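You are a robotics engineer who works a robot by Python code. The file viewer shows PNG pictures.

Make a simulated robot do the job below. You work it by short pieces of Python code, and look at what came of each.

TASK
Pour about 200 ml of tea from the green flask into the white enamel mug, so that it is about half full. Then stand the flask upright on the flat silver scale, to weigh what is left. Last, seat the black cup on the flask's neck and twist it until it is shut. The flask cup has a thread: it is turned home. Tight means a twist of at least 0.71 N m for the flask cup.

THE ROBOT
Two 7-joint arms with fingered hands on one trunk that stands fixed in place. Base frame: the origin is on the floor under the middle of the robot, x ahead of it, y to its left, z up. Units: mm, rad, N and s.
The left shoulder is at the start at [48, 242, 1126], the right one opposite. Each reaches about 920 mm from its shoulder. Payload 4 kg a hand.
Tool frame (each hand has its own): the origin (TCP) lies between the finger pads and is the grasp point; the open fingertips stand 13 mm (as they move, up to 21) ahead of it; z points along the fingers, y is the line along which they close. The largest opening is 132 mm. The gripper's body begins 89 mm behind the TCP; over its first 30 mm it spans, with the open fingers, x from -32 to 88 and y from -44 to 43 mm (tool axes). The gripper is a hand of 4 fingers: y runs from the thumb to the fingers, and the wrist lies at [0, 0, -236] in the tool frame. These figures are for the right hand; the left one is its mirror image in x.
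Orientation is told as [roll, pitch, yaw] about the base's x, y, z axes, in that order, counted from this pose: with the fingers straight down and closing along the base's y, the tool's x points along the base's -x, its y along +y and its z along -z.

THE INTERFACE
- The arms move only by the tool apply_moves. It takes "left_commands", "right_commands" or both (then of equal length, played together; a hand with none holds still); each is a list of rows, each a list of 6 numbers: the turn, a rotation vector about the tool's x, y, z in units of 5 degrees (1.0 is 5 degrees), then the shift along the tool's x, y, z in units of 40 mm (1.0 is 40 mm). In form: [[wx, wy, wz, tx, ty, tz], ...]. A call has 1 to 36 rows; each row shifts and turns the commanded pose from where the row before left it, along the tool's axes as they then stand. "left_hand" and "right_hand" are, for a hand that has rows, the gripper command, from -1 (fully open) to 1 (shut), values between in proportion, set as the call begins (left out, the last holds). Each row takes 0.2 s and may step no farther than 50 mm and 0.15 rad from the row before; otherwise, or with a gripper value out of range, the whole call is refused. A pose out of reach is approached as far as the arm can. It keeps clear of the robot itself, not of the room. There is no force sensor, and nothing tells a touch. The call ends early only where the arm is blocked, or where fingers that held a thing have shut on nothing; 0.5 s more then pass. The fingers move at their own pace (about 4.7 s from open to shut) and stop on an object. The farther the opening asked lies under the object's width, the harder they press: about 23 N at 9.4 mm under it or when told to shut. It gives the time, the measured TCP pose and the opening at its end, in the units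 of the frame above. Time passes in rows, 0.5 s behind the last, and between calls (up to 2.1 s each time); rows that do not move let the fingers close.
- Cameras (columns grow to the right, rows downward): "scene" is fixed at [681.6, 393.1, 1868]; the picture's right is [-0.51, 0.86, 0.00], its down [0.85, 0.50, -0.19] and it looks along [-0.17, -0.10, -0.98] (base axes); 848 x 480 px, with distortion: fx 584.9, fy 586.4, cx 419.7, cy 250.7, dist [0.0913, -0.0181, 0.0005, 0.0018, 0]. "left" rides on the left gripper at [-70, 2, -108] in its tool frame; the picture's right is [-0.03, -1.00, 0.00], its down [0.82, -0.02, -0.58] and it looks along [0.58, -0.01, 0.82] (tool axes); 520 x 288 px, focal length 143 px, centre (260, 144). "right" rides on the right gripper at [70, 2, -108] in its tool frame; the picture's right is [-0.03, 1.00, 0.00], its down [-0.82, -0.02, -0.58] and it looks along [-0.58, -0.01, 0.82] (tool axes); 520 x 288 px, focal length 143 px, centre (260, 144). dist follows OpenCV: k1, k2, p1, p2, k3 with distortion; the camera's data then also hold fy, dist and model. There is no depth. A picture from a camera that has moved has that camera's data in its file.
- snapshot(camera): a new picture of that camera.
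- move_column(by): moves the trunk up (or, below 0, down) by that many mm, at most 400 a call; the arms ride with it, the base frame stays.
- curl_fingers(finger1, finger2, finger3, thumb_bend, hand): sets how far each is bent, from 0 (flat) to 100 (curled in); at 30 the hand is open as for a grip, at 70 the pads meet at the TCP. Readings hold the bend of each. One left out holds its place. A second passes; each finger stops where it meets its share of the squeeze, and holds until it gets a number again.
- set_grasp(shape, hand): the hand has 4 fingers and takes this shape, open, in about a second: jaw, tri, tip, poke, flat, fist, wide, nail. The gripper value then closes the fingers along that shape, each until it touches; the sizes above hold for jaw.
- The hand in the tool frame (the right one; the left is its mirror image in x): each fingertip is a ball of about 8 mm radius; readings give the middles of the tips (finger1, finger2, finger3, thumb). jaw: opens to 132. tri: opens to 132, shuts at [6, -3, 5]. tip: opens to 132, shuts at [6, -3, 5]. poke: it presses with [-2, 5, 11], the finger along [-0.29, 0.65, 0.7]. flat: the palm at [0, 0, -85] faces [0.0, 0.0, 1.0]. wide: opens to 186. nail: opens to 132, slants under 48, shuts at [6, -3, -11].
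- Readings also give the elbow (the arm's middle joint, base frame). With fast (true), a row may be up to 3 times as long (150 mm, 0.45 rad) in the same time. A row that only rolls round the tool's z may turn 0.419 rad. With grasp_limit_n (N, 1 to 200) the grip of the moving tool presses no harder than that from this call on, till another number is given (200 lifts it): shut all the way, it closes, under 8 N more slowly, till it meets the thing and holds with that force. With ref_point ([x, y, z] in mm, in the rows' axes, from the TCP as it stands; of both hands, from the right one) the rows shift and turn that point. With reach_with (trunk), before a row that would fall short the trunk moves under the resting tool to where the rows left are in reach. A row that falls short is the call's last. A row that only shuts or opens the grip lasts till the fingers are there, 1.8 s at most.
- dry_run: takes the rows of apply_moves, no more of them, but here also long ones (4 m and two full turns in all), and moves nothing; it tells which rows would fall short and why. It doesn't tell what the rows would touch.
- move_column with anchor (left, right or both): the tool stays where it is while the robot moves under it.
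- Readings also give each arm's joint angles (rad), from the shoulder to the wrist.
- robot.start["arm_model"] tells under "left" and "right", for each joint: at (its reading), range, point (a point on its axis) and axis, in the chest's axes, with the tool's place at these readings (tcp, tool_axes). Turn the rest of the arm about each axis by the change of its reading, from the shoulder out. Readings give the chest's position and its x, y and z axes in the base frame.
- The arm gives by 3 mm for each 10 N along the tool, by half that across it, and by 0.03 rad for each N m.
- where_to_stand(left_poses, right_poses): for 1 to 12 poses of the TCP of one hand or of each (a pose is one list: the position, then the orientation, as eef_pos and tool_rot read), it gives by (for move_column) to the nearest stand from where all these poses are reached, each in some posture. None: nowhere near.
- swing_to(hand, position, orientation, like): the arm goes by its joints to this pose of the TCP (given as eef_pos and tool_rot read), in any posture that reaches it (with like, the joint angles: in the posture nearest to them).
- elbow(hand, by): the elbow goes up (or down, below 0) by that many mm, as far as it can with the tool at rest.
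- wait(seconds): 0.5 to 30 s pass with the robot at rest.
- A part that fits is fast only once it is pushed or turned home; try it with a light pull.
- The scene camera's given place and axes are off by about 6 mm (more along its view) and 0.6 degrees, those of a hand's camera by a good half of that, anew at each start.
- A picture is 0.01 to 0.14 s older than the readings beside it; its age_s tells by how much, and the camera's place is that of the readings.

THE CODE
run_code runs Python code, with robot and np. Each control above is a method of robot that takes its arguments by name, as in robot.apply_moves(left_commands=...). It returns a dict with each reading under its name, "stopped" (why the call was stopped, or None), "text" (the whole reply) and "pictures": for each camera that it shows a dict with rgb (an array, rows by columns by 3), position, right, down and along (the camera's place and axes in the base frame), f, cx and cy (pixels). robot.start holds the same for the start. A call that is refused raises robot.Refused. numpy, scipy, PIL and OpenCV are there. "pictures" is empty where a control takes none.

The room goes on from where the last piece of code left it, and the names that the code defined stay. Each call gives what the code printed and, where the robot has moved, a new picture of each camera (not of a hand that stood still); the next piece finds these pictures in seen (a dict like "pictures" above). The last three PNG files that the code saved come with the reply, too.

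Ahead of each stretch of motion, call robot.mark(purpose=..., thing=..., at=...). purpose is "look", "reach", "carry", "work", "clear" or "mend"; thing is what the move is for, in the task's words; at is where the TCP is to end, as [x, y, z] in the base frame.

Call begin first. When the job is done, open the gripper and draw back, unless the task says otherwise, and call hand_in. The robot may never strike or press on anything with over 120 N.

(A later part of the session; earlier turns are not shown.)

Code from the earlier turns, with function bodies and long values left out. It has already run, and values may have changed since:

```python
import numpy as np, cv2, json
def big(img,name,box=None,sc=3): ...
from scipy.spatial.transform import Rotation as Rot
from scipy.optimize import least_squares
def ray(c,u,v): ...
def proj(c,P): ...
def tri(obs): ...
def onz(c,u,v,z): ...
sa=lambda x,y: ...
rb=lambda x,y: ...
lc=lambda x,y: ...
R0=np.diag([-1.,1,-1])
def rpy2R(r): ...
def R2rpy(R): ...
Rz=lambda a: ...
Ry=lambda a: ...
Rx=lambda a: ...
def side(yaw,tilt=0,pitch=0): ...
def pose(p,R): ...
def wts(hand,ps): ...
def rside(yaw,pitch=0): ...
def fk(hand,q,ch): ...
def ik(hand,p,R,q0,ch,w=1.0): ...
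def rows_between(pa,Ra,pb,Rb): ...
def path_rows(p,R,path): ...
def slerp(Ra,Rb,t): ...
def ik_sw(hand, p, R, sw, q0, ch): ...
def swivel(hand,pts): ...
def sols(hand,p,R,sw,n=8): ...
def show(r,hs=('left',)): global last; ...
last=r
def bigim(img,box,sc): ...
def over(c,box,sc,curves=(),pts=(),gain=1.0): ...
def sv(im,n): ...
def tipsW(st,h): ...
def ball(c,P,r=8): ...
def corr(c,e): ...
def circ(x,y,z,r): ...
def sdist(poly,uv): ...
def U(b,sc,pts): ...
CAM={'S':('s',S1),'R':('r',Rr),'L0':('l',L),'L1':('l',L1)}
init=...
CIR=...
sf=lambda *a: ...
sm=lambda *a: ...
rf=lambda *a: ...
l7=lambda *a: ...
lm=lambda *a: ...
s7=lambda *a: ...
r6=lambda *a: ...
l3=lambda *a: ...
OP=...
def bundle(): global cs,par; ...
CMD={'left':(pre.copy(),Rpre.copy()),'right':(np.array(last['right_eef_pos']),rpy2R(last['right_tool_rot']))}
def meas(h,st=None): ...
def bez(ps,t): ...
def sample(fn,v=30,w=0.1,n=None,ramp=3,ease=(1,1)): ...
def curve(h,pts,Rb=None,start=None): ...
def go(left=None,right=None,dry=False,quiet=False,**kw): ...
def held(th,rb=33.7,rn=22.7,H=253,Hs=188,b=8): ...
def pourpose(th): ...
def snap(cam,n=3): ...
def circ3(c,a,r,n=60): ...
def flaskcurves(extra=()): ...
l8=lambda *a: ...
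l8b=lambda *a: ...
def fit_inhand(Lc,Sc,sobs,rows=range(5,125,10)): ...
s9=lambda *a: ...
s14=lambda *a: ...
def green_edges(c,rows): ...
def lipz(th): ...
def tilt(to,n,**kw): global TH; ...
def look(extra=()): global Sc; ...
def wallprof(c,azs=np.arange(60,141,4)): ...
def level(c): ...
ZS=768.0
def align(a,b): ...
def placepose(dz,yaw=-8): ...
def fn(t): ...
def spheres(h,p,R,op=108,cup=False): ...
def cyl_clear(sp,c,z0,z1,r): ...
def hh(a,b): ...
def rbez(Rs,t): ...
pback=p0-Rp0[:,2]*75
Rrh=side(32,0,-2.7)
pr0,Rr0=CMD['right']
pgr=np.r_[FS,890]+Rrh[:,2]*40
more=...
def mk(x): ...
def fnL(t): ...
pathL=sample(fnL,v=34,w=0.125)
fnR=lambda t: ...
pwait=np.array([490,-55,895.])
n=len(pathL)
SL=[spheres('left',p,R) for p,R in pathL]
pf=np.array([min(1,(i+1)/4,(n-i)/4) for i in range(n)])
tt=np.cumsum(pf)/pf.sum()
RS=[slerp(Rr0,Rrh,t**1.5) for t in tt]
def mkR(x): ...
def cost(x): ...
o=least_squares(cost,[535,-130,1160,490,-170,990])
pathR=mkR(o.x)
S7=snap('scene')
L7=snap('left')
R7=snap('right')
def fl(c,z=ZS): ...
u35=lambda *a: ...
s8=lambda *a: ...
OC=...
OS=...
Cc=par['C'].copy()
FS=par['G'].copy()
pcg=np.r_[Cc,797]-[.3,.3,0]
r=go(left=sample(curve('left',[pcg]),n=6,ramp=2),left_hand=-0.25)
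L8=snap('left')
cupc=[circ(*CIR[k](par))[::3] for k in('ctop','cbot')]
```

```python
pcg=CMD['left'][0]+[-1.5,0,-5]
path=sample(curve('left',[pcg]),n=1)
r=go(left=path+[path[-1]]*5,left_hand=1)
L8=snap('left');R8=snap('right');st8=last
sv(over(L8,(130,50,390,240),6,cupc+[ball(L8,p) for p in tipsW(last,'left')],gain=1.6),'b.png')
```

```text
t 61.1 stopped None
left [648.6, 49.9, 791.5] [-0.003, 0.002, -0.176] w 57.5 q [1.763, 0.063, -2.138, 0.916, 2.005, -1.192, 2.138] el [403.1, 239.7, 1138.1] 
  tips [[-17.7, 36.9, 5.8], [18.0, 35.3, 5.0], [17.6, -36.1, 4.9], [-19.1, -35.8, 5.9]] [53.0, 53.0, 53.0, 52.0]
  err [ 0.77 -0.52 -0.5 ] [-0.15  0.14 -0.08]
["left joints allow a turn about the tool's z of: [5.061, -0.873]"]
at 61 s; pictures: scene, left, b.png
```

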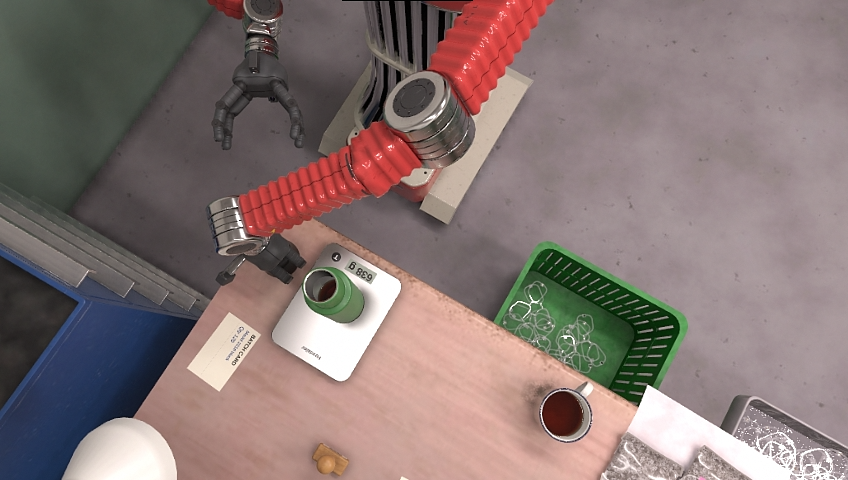

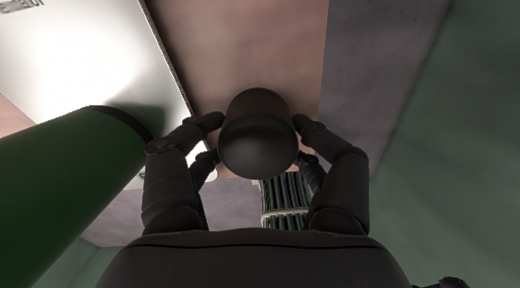

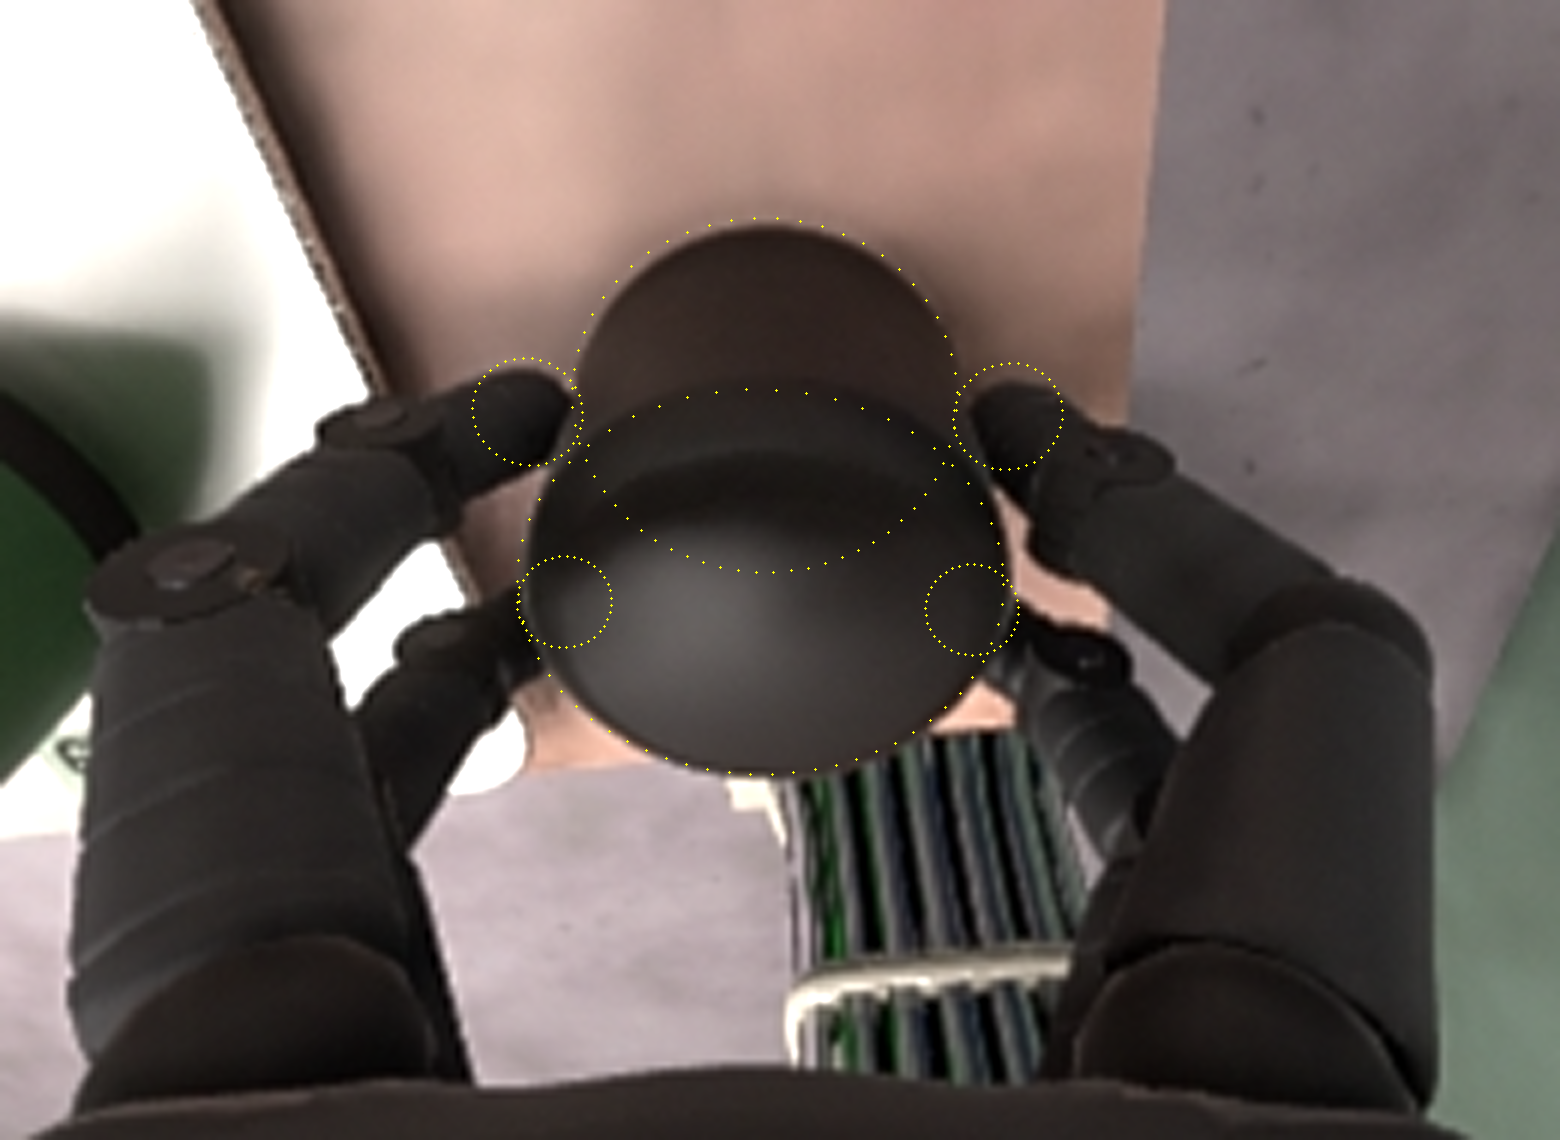

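```python
YT=20
ptop=np.r_[FS,1078];pl0=CMD['left'][0]
pathL=sample(curve('left',[pl0+[0,0,200],[650,40,1110],[FS[0],150,1095],ptop],Rz(YT)@R0),v=28)
pgr=np.r_[FS,890]+Rrh[:,2]*40;ppre=pgr-Rrh[:,2]*75;pr0=CMD['right'][0]
n=len(pathL)+3;pathL+=[pathL[-1]]*3
pathR=[CMD['right']]*5+sample(curve('right',[[490,70,892],ppre-Rrh[:,2]*90,ppre]),n=n-5)
cl=[]
for (p,R),(p2,R2) in zip(pathL,pathR):
    a=spheres('left',p,R,58,True);b=spheres('right',p2,R2,110)
    cupcl=max(np.linalg.norm(p[:2]-FS)-38-38,p[2]-41-1021)
    cl.append((round(hh(a,b)),round(cyl_clear(spheres('left',p,R,58),FS,768,1021,38)),round(cupcl),round(cyl_clear(b,FS,768,1021,38))))
print(n,cl);cl=np.array(cl)
r=go(left=pathL,right=pathR,dry=True)
if r['text'].startswith('every') and cl[:,0].min()>35 and cl[:,1:].min()>11:
    robot.mark(purpose='carry',thing='black cup',at=[*FS.tolist(),1010])
    r=go(left=pathL,right=pathR)
    def cupcurves():
        p,R=meas('left');return [circ3(p+R[:,2]*40.8,R[:,2],37.3),circ3(p-R[:,2]*20.5,R[:,2],33)]
    S9=snap('scene');L9=snap('left');R9=snap('right');st9=last
    sv(over(L9,(130,20,390,210),6,fl(FS,768.7)+cupcurves(),gain=1.4),'b.png');sv(over(R9,(190,90,330,220),10,fl(FS,768.7)+cupcurves(),gain=1.8),'c.png')
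```

```text
21 [(118, 47, 80, 239), (116, 47, 80, 239), (116, 47, 80, 239), (118, 48, 80, 239), (121, 48, 80, 239), (125, 48, 80, 235), (130, 47, 78, 226), (126, 44, 76, 214), (119, 45, 72, 197), (118, 54, 66, 181), (124, 49, 55, 163), (133, 47, 39, 146), (141, 48, 19, 128), (144, 52, 25, 110), (144, 51, 24, 92), (139, 48, 21, 74), (131, 45, 18, 57), (122, 43, 16, 41), (116, 43, 16, 31), (113, 43, 16, 25), (111, 43, 16, 22)]
every row is in reach
left fingertips at the last pose, as now bent (base frame): [[666.0, 246.0, 1073.0], [633.0, 232.0, 1073.0], [657.0, 165.0, 1073.0], [692.0, 177.0, 1073.0]]
right fingertips at the last pose, as now bent (base frame): [[603.0, 246.0, 872.0], [601.0, 245.0, 908.0], [669.0, 136.0, 908.0], [671.0, 137.0, 872.0]]
t 65.9 stopped None
left [662.5, 206.5, 1077.8] [0.001, 0.0, 0.35] w 57.3 q [2.183, 0.304, -2.096, 0.862, 2.159, -1.634, 2.367] el [358.6, 322.1, 1280.5] 
  tips [[-17.7, 36.9, 5.8], [18.0, 35.3, 5.0], [17.6, -36.1, 4.9], [-19.1, -35.8, 5.9]] [53.0, 54.0, 53.0, 52.0]
right [631.6, 188.4, 889.9] [3.111, -1.524, -2.551] w 109.6 q [1.171, 0.105, -1.649, 1.463, -0.7, -0.885, 0.264] el [359.7, -248.9, 951.0] 
  tips [[18.1, 64.5, 4.7], [-18.2, 63.6, 4.7], [-18.1, -63.7, 5.6], [18.3, -63.6, 4.8]] [36.0, 36.0, 36.0, 37.0]
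  err [ 1.52  0.51 -0.2 ] [0.05 0.02 0.05]
  err [0.26 0.94 1.55] [0.06 0.06 0.09]
["left joints allow a turn about the tool's z of: [5.411, -0.698]", "right joints allow a turn about the tool's z of: [2.793, -4.014]"]
at 66 s; pictures: scene, right, left, b.png, c.png
```

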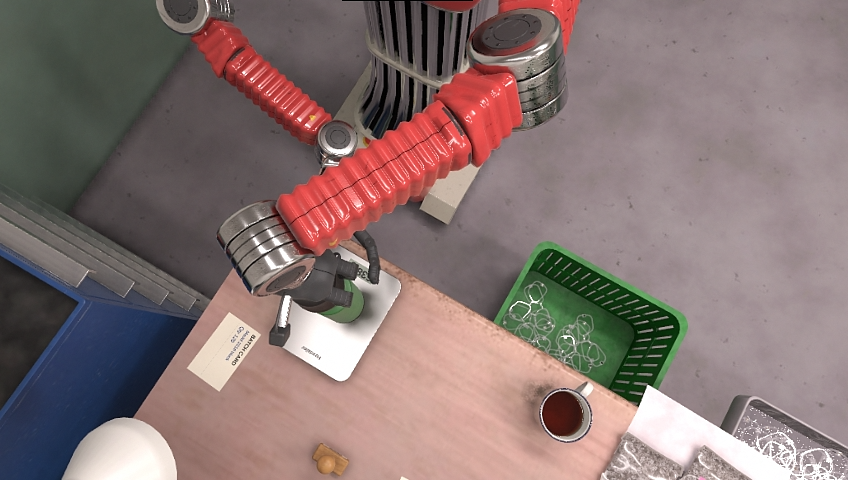

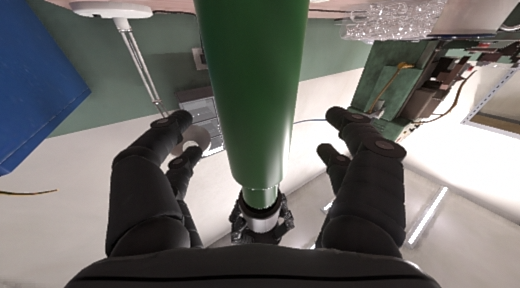

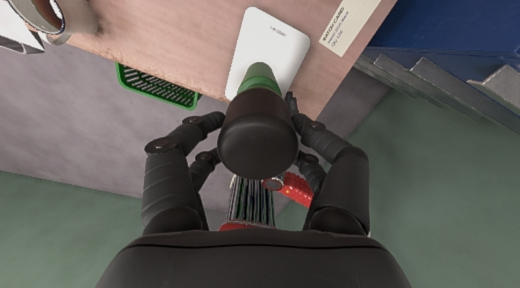

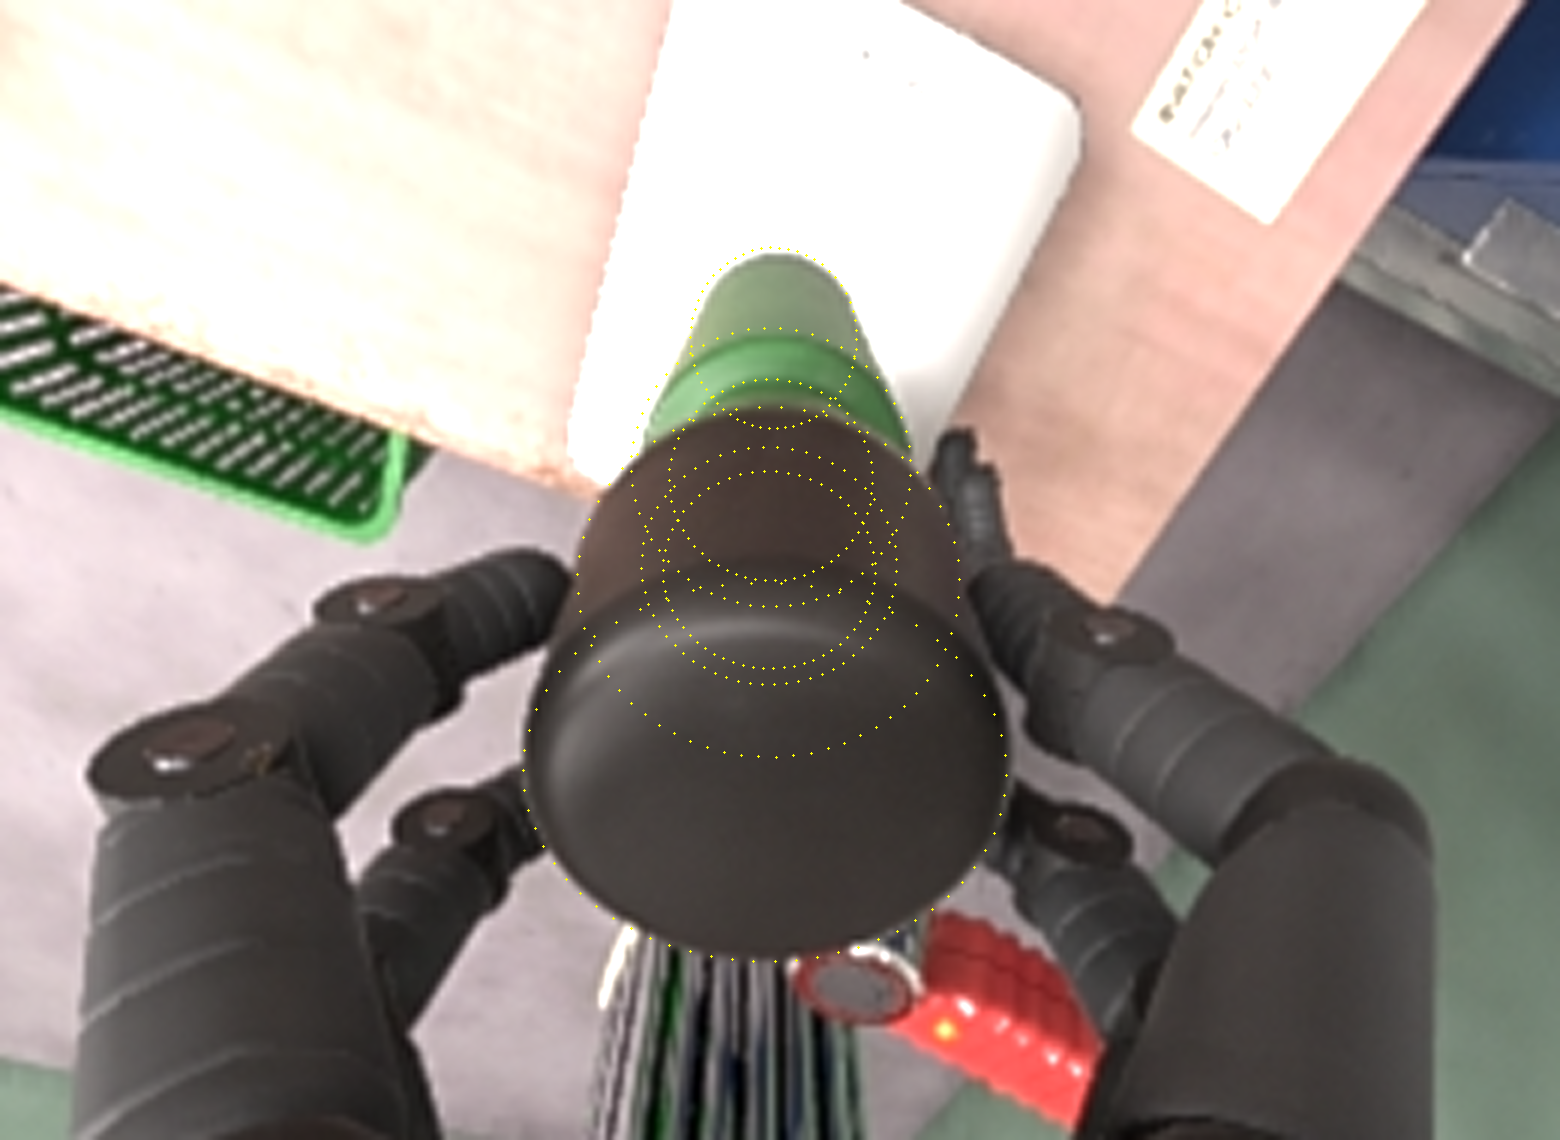

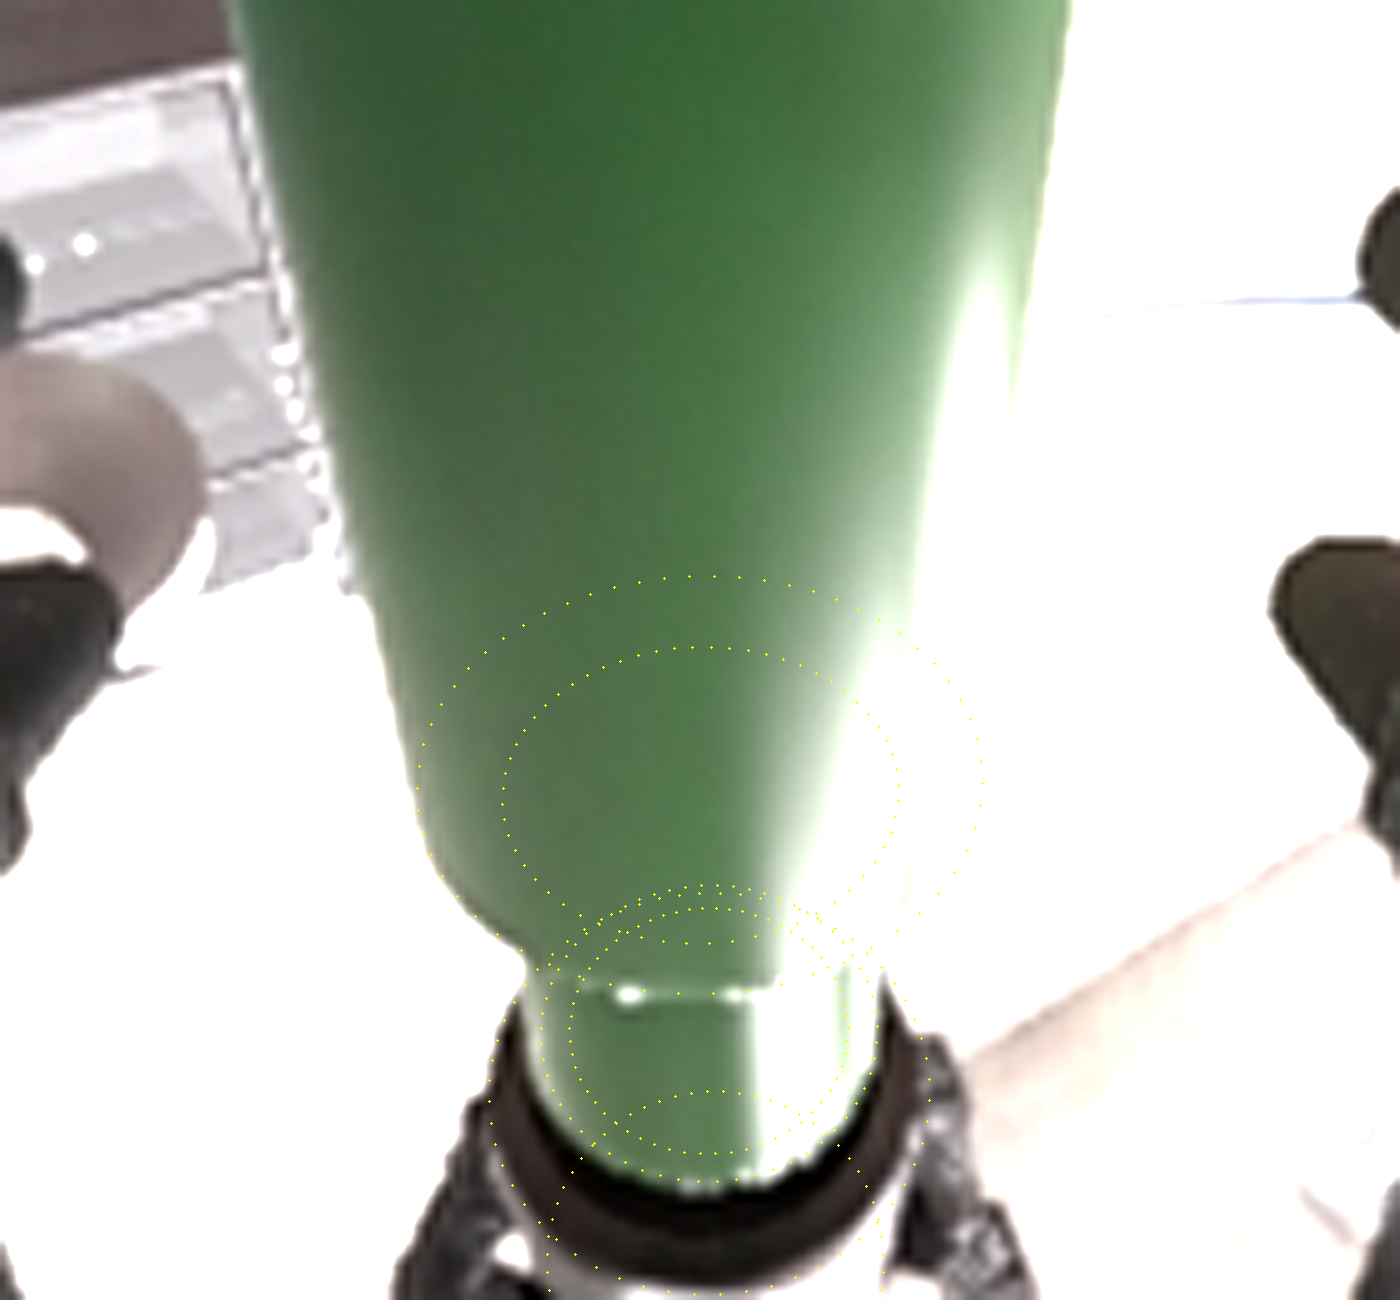

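```python
FS=np.array([660.,205.6])
pgr=np.r_[FS,889]+Rrh[:,2]*40-[.2,.9,0]
robot.mark(purpose='reach',thing='green flask',at=pgr.tolist())
path=sample(curve('right',[pgr]),n=5,ramp=2)
r=go(right=path,right_hand=-0.5)
r=go(right=[path[-1]]*12,right_hand=1)
S10=snap('scene');L10=snap('left');R10=snap('right');st10=last
sv(np.hstack([over(L9,(215,45,305,135),10,fl(FS,768.7)),over(L10,(215,45,305,135),10,fl(FS,768.7))]),'b.png');sv(over(R10,(100,0,420,288),4,fl(FS,768.7)+[circ(*FS,z,37.9)[::2] for z in (830,870,910)]+cupcurves(),gain=1.3),'c.png')
sv(over(S10,(265,205,425,385),6,fl(FS,768.7)),'a.png')
```

```text
t 67.4 stopped None
right [694.9, 227.6, 893.2] [3.121, -1.523, -2.558] w 96.9 q [1.211, -0.07, -1.623, 1.096, -0.754, -0.712, 0.401] el [361.2, -187.0, 970.6] 
  tips [[17.9, 56.9, 5.0], [-18.2, 56.7, 5.8], [-18.2, -57.3, 5.1], [18.2, -57.2, 5.2]] [40.0, 40.0, 40.0, 42.0]
  err [1.22 1.73 2.32] [ 0.07 -0.    0.26]
["right joints allow a turn about the tool's z of: [2.269, -4.014]"]
t 73.1 stopped None
right [695.4, 227.4, 893.3] [3.091, -1.522, -2.529] w 36.0 q [1.211, -0.07, -1.623, 1.094, -0.759, -0.712, 0.407] el [361.2, -187.0, 970.6] 
  tips [[18.0, 14.6, 0.4], [-18.2, 14.7, 2.0], [-18.4, -16.1, 1.6], [18.1, -24.6, 2.0]] [69.0, 68.0, 67.0, 57.0]
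  err [1.72 1.53 2.42] [ 0.17 -0.    0.2 ]
["right joints allow a turn about the tool's z of: [2.269, -4.014]"]
at 73 s; pictures: scene, right, b.png, c.png, a.png
```

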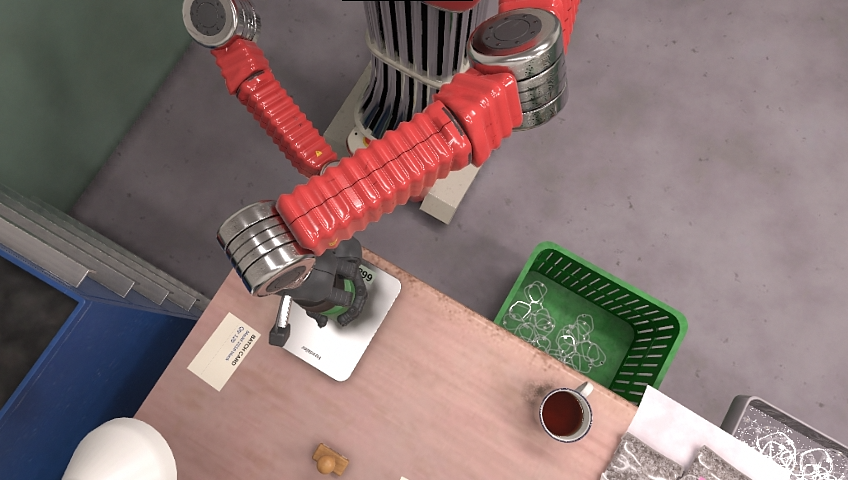

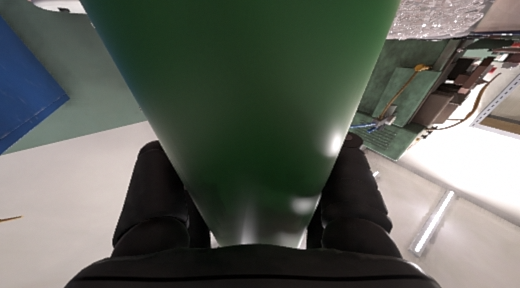

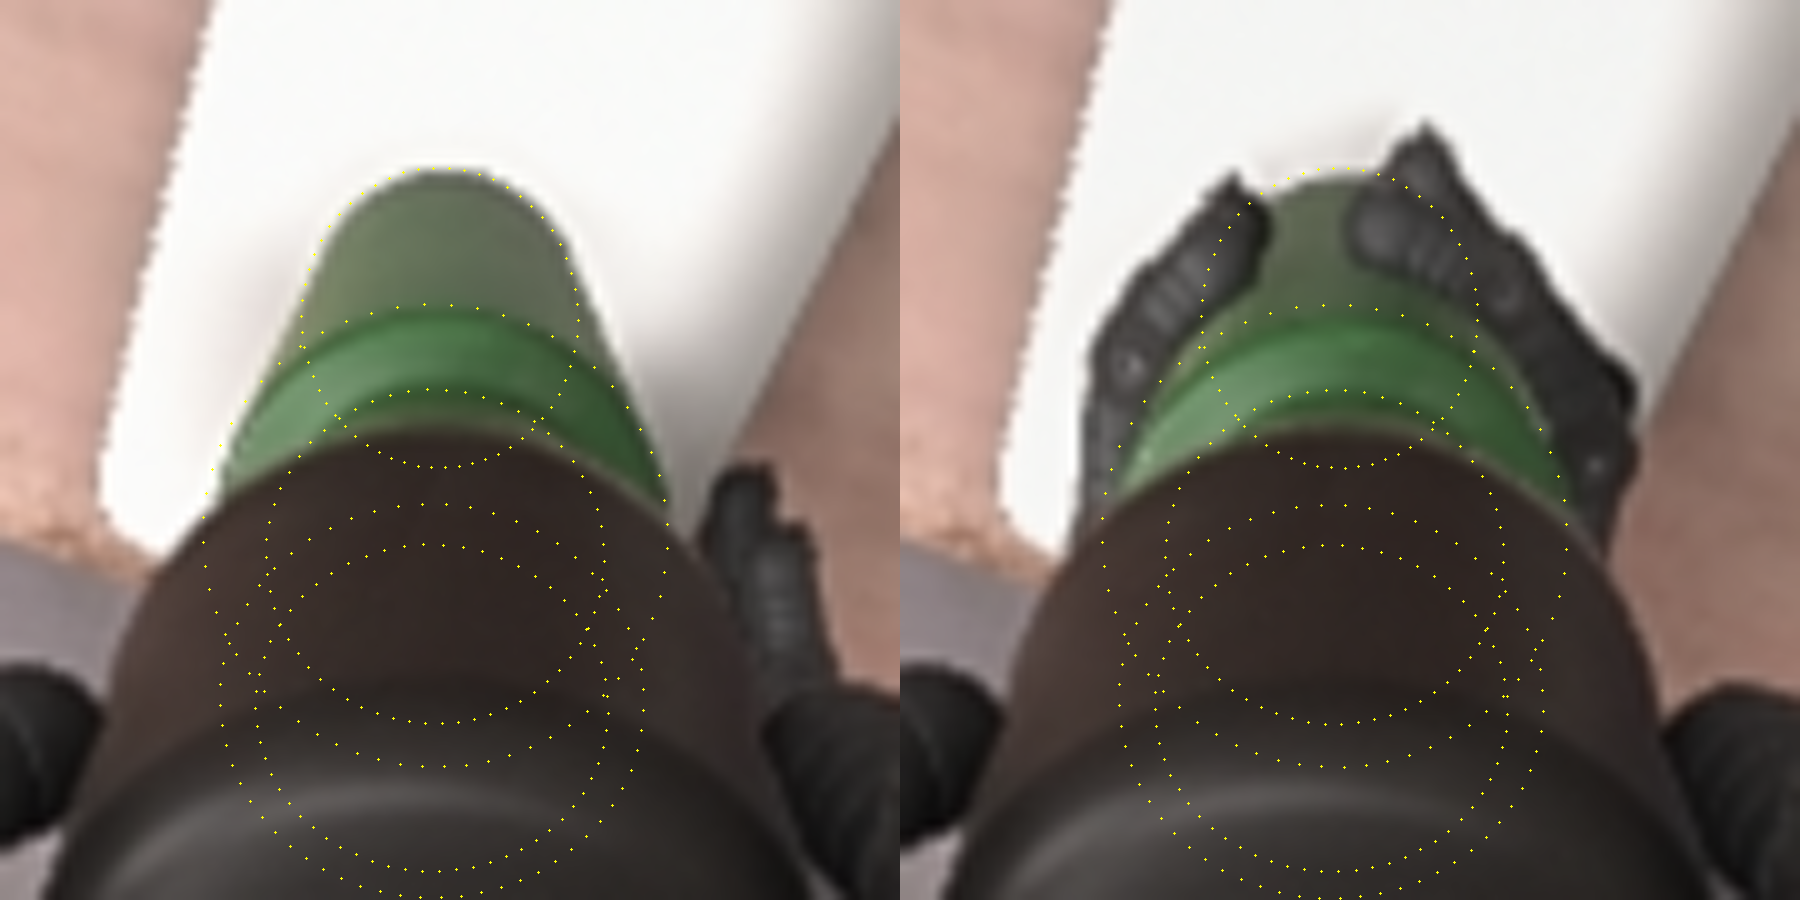

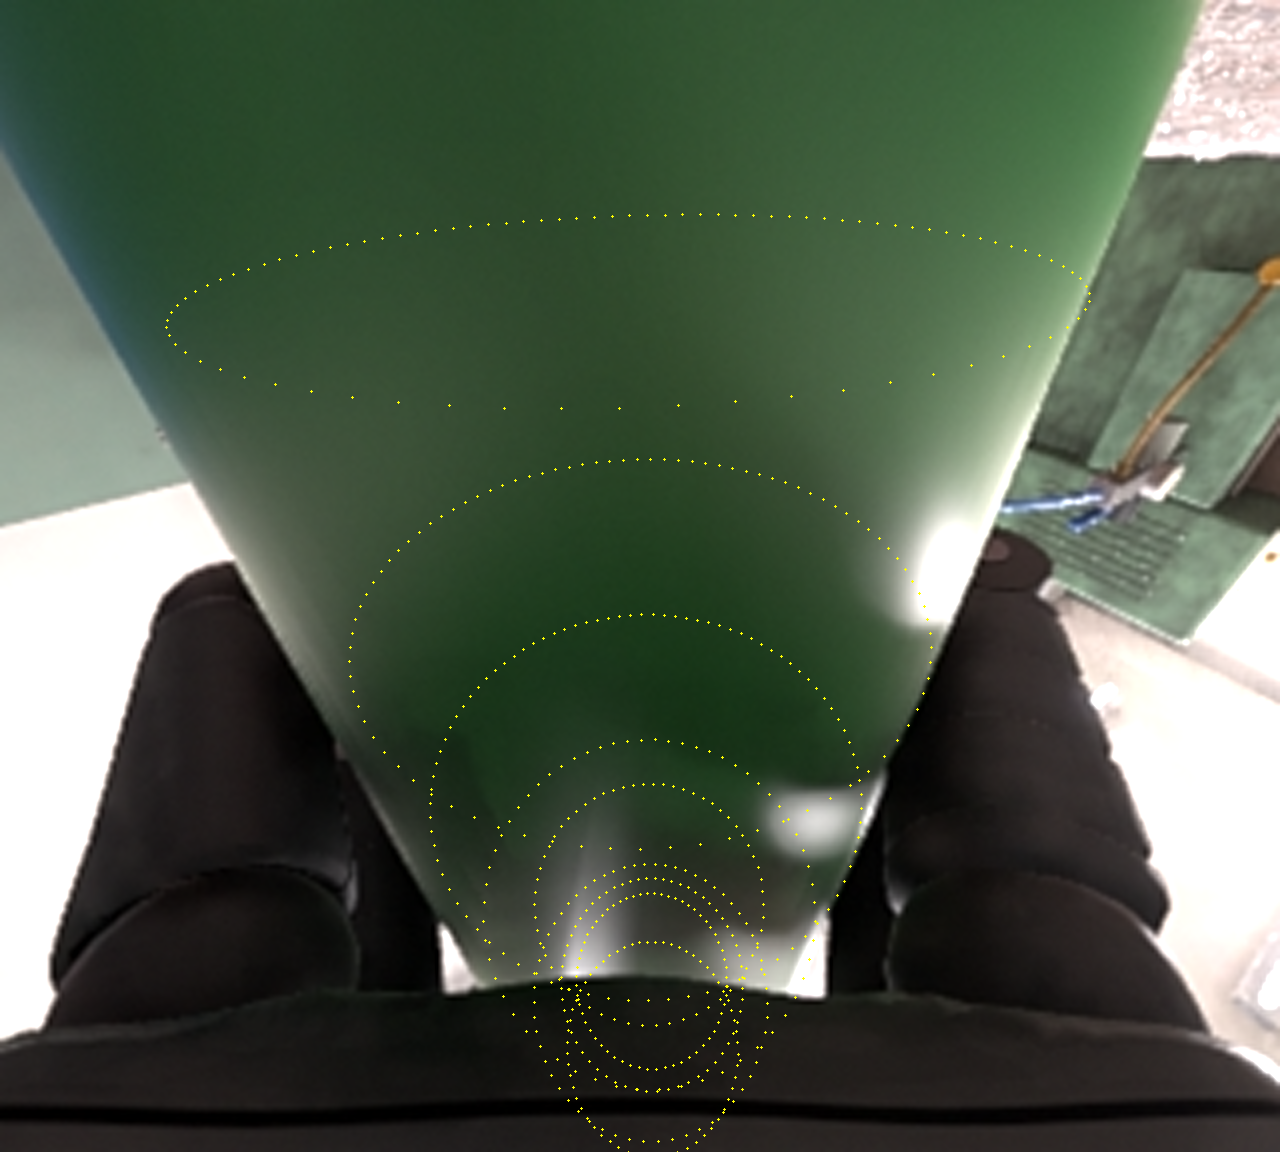

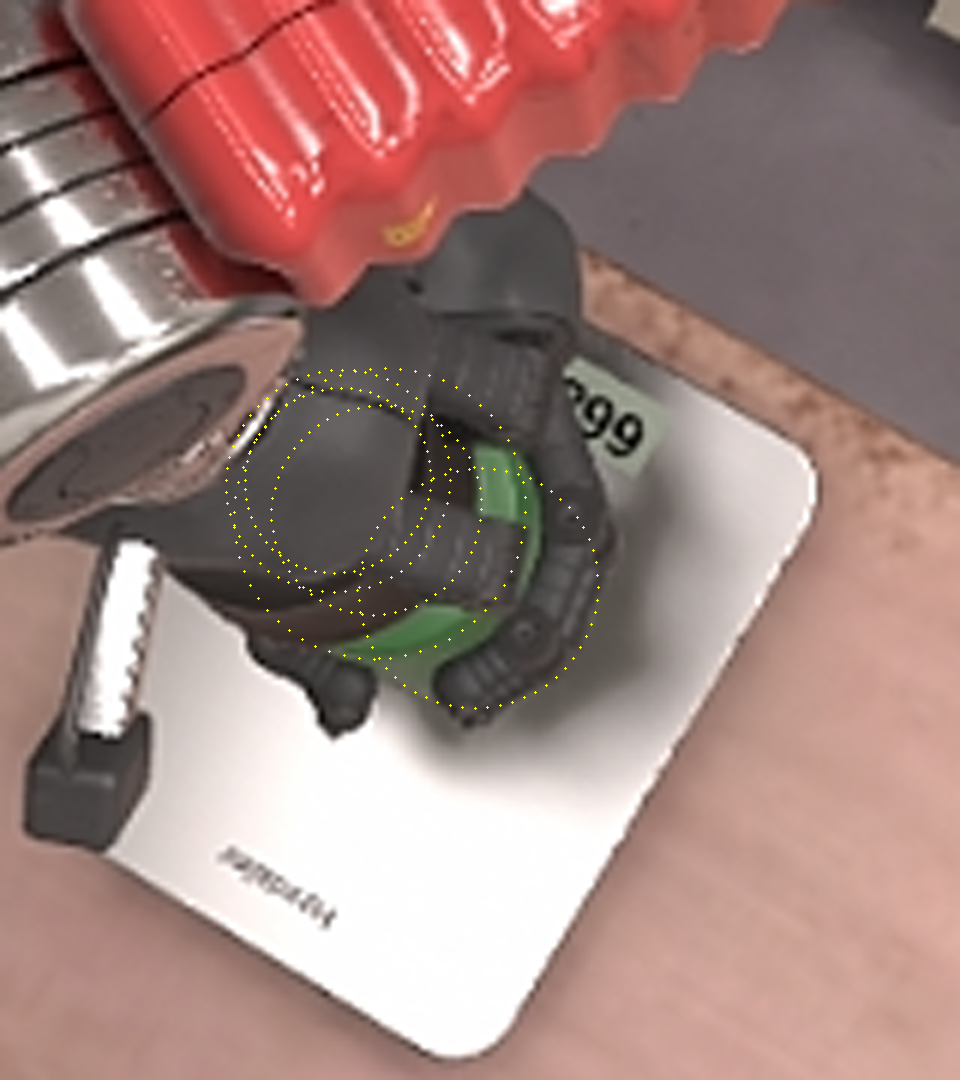

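```python
FS=np.array([659.,204.4]);XY=FS-[1,.2]
robot.mark(purpose='carry',thing='black cup',at=[*FS.tolist(),1010])
r=go(left=sample(curve('left',[[*XY,1072],[*XY,1060],[*XY,1040],[*XY,1019]]),v=9,ramp=2))
def disp(c):
    im=over(c,(335,245,395,305),8,gain=1.2);return cv2.warpAffine(im,cv2.getRotationMatrix2D((240,240),210,1),(480,480))
def status(n='a.png'):
    global Sx,Lx
    Sx=snap('scene',1);Lx=snap('left',1)
    sv(np.hstack([disp(Sx),over(Lx,(180,60,340,180),4,gain=1.4)]),n)
status()
```

```text
t 75.4 stopped None
left [659.9, 204.2, 1019.7] [0.003, 0.0, 0.35] w 57.3 q [2.124, 0.361, -2.094, 1.005, 2.107, -1.518, 2.436] el [359.2, 343.1, 1261.0] 
  tips [[-17.7, 36.9, 5.8], [18.0, 35.3, 5.0], [17.6, -36.1, 4.9], [-19.1, -35.8, 5.9]] [53.0, 54.0, 53.0, 52.0]
  err [ 1.9 -0.   0.7] [0.16 0.06 0.05]
["left joints allow a turn about the tool's z of: [5.411, -0.698]"]
at 75 s; pictures: scene, left, a.png
```

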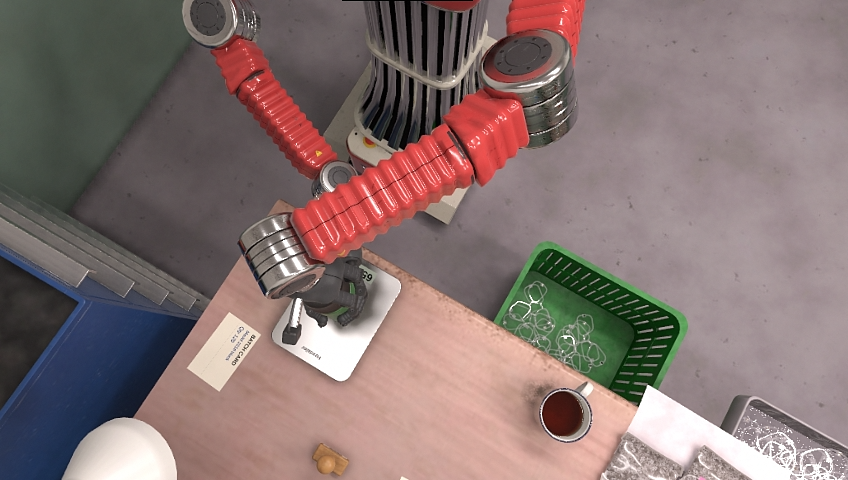

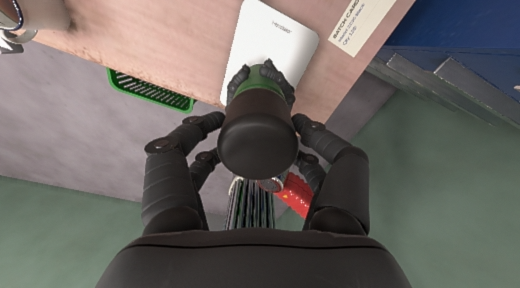

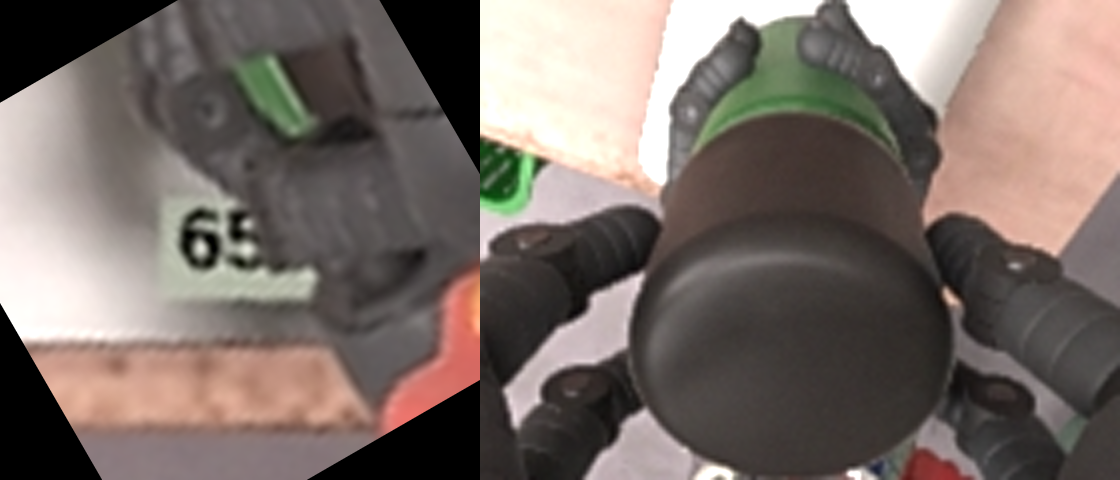

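```python
XY=XY-[.7,0]
def dpatch(c): return c['rgb'][270:283,364:377].mean(2)
d0=dpatch(Sx)
for z in (1012,1007,1003):
    r=go(left=sample(curve('left',[[*XY,z]]),n=2,ease=(0,0)));status()
    dd=np.abs(dpatch(Sx)-d0).mean();print(z,dd)
    if dd>7 or meas('left')[0][2]-z>2: break
```

```text
t 76.3 stopped None
left [659.0, 203.5, 1011.2] [-0.001, 0.0, 0.35] w 57.3 q [2.117, 0.372, -2.094, 1.028, 2.1, -1.501, 2.447] el [361.2, 346.7, 1257.6] 
  tips [[-17.7, 36.9, 5.8], [18.0, 35.3, 5.0], [17.6, -36.1, 4.9], [-19.1, -35.8, 5.9]] [53.0, 54.0, 53.0, 52.0]
  err [ 1.7 -0.7 -0.8] [-0.05 -0.02  0.05]
["left joints allow a turn about the tool's z of: [5.411, -0.698]"]
1012 5.830375
t 77.2 stopped None
left [658.3, 204.1, 1011.7] [-0.002, -0.005, 0.348] w 57.3 q [2.131, 0.363, -2.124, 1.028, 2.124, -1.487, 2.442] el [358.4, 345.1, 1260.7] 
  tips [[-17.7, 36.9, 5.8], [18.0, 35.3, 5.0], [17.6, -36.1, 4.9], [-19.1, -35.8, 5.9]] [53.0, 54.0, 53.0, 52.0]
  err [ 1.  -0.1  4.7] [-0.01 -0.31 -0.06]
["left joints allow a turn about the tool's z of: [5.411, -0.698]"]
1007 25.534515
at 77 s; pictures: scene, left, a.png
```

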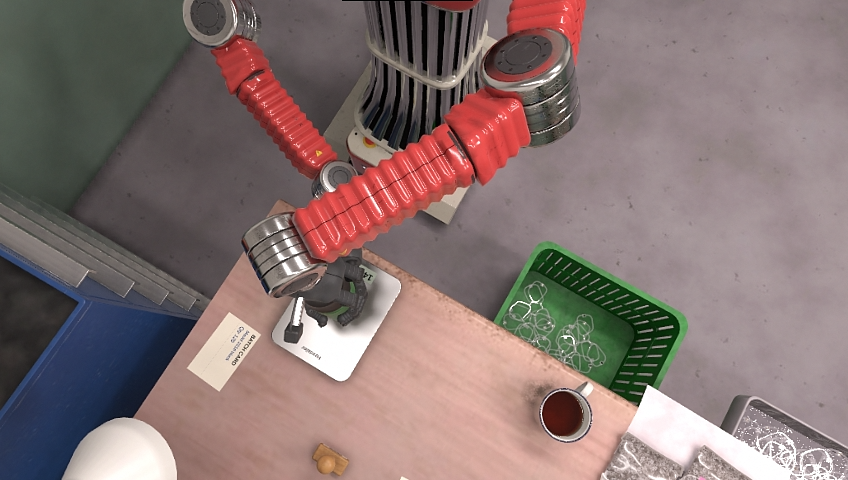

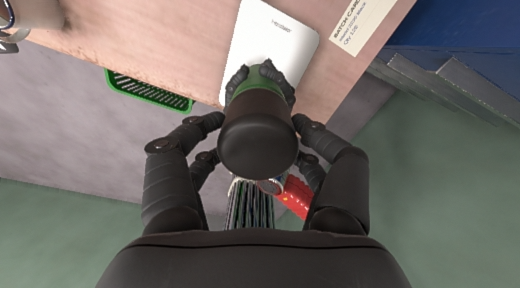

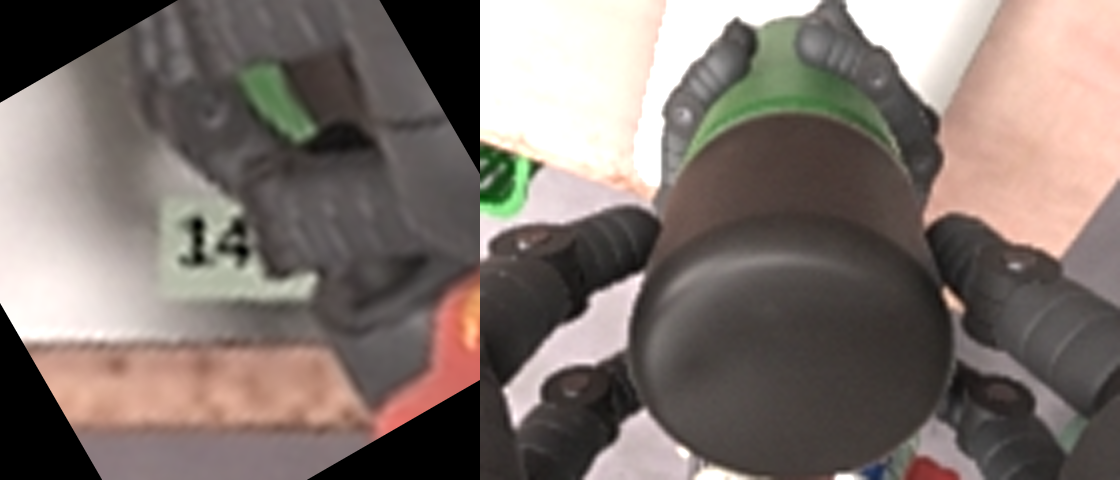

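```python
robot.mark(purpose='work',thing='black cup',at=[*FS.tolist(),1006])
Rr_ref=meas('right')
def twist(deg,dz=0,w=0.22,ramp=1,**kw):
    global YT
    a=YT;p=CMD['left'][0]
    r=go(left=sample(lambda t:(p+[0,0,dz*t],Rz(a-deg*t)@R0),w=w,ramp=ramp),**kw);YT=a-deg
    p2,R2=meas('right');er=np.degrees(Rot.from_matrix(R2@Rr_ref[1].T).as_rotvec())
    el=np.degrees(Rot.from_matrix(meas('left')[1]@CMD['left'][1].T).as_rotvec())
    print('  YT',YT,'right moved',p2-Rr_ref[0],er,last['right_fingertips']);return r,el[2],er[2]
r,el,er=twist(100,-0.5);status()
```

```text
t 79.5 stopped None
left [657.7, 204.9, 1009.9] [0.003, -0.004, -1.386] w 56.9 q [2.037, 0.408, -1.915, 1.03, 1.951, -1.574, 0.749] el [365.6, 359.3, 1234.7] 
  tips [[-17.7, 36.9, 5.8], [18.0, 35.3, 5.0], [17.6, -36.1, 4.9], [-19.1, -35.8, 5.9]] [53.0, 54.0, 53.0, 52.0]
  err [0.4 0.7 3.4] [-0.19 -0.21  0.59]
["left joints allow a turn about the tool's z of: [3.665, -2.443]"]
  YT -80 right moved [-1.2 -2.1 -0.1] [-0.04 -0.03 -0.12] [[17.9, 13.1, 0.7], [-18.2, 14.7, 2.0], [-18.1, -15.5, 1.7], [17.7, -23.1, 2.5]]
at 80 s; pictures: scene, left, a.png
```

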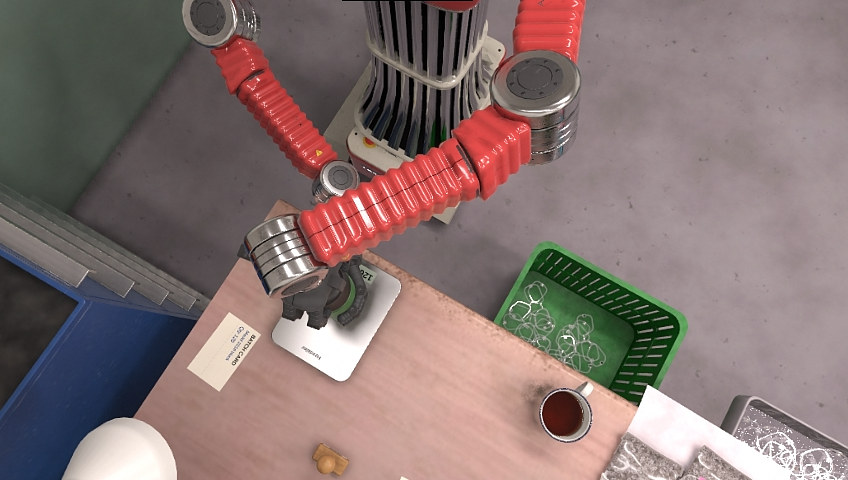

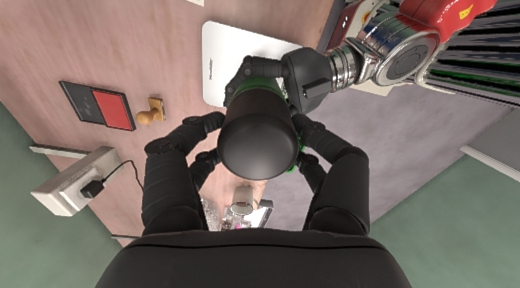

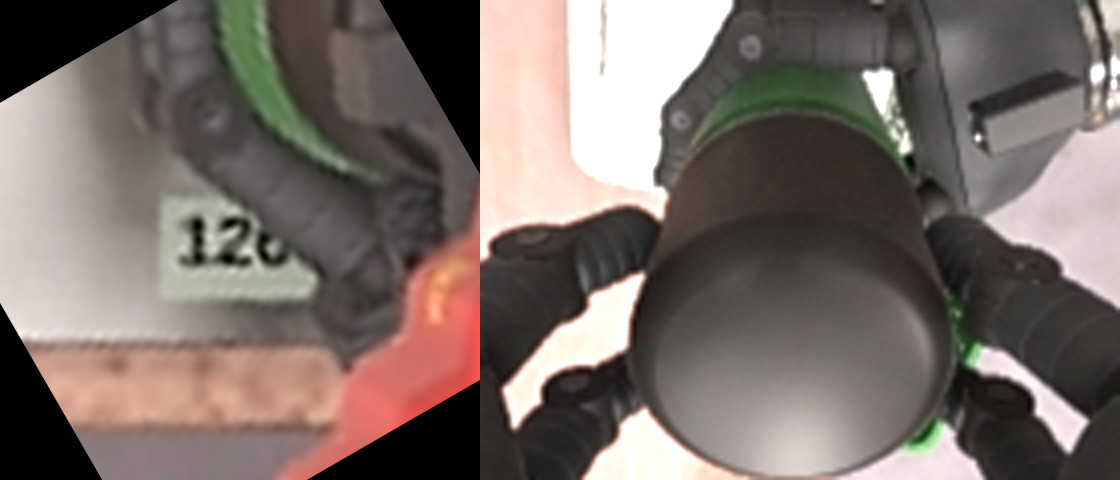

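```python
r,el,er=twist(100,-1.2);status('a.png')
if el<1.1 and abs(er)<0.7:
    r,el,er=twist(100,-1.2);status('b.png')
```

```text
t 81.8 stopped None
left [659.3, 203.8, 1008.0] [0.0, 0.005, -3.133] w 57.3 q [1.984, 0.419, -1.798, 1.026, 1.857, -1.627, -0.977] el [369.0, 358.9, 1218.3] 
  tips [[-17.7, 36.9, 5.8], [18.0, 35.3, 5.0], [17.6, -36.1, 4.9], [-19.1, -35.8, 5.9]] [53.0, 54.0, 53.0, 52.0]
  err [ 2.  -0.4  2.7] [ 0.   -0.29  0.49]
["left joints allow a turn about the tool's z of: [1.92, -4.189]"]
  YT -180 right moved [-1.3 -1.9 -0.1] [-0.17 -0.04 -0.05] [[17.9, 13.1, 0.7], [-18.2, 14.7, 2.0], [-18.1, -15.5, 1.7], [18.3, -22.1, 0.6]]
t 84.1 stopped None
left [657.5, 202.7, 1008.6] [-0.003, 0.001, 1.4] w 57.3 q [1.934, 0.428, -1.703, 1.031, 1.784, -1.665, -2.714] el [373.1, 359.2, 1208.0] 
  tips [[-17.7, 36.9, 5.8], [18.0, 35.3, 5.0], [17.6, -36.1, 4.9], [-19.1, -35.8, 5.9]] [53.0, 54.0, 53.0, 52.0]
  err [ 0.2 -1.5  4.5] [-0.09 -0.16  0.21]
["left joints allow a turn about the tool's z of: [0.175, -5.934]"]
  YT -280 right moved [-0.7 -1.7 -0.1] [-0.   -0.14 -0.35] [[17.9, 13.1, 0.7], [-18.2, 14.7, 2.0], [-18.1, -15.5, 1.7], [17.9, -21.7, 1.4]]
at 84 s; pictures: scene, left, a.png, b.png
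```

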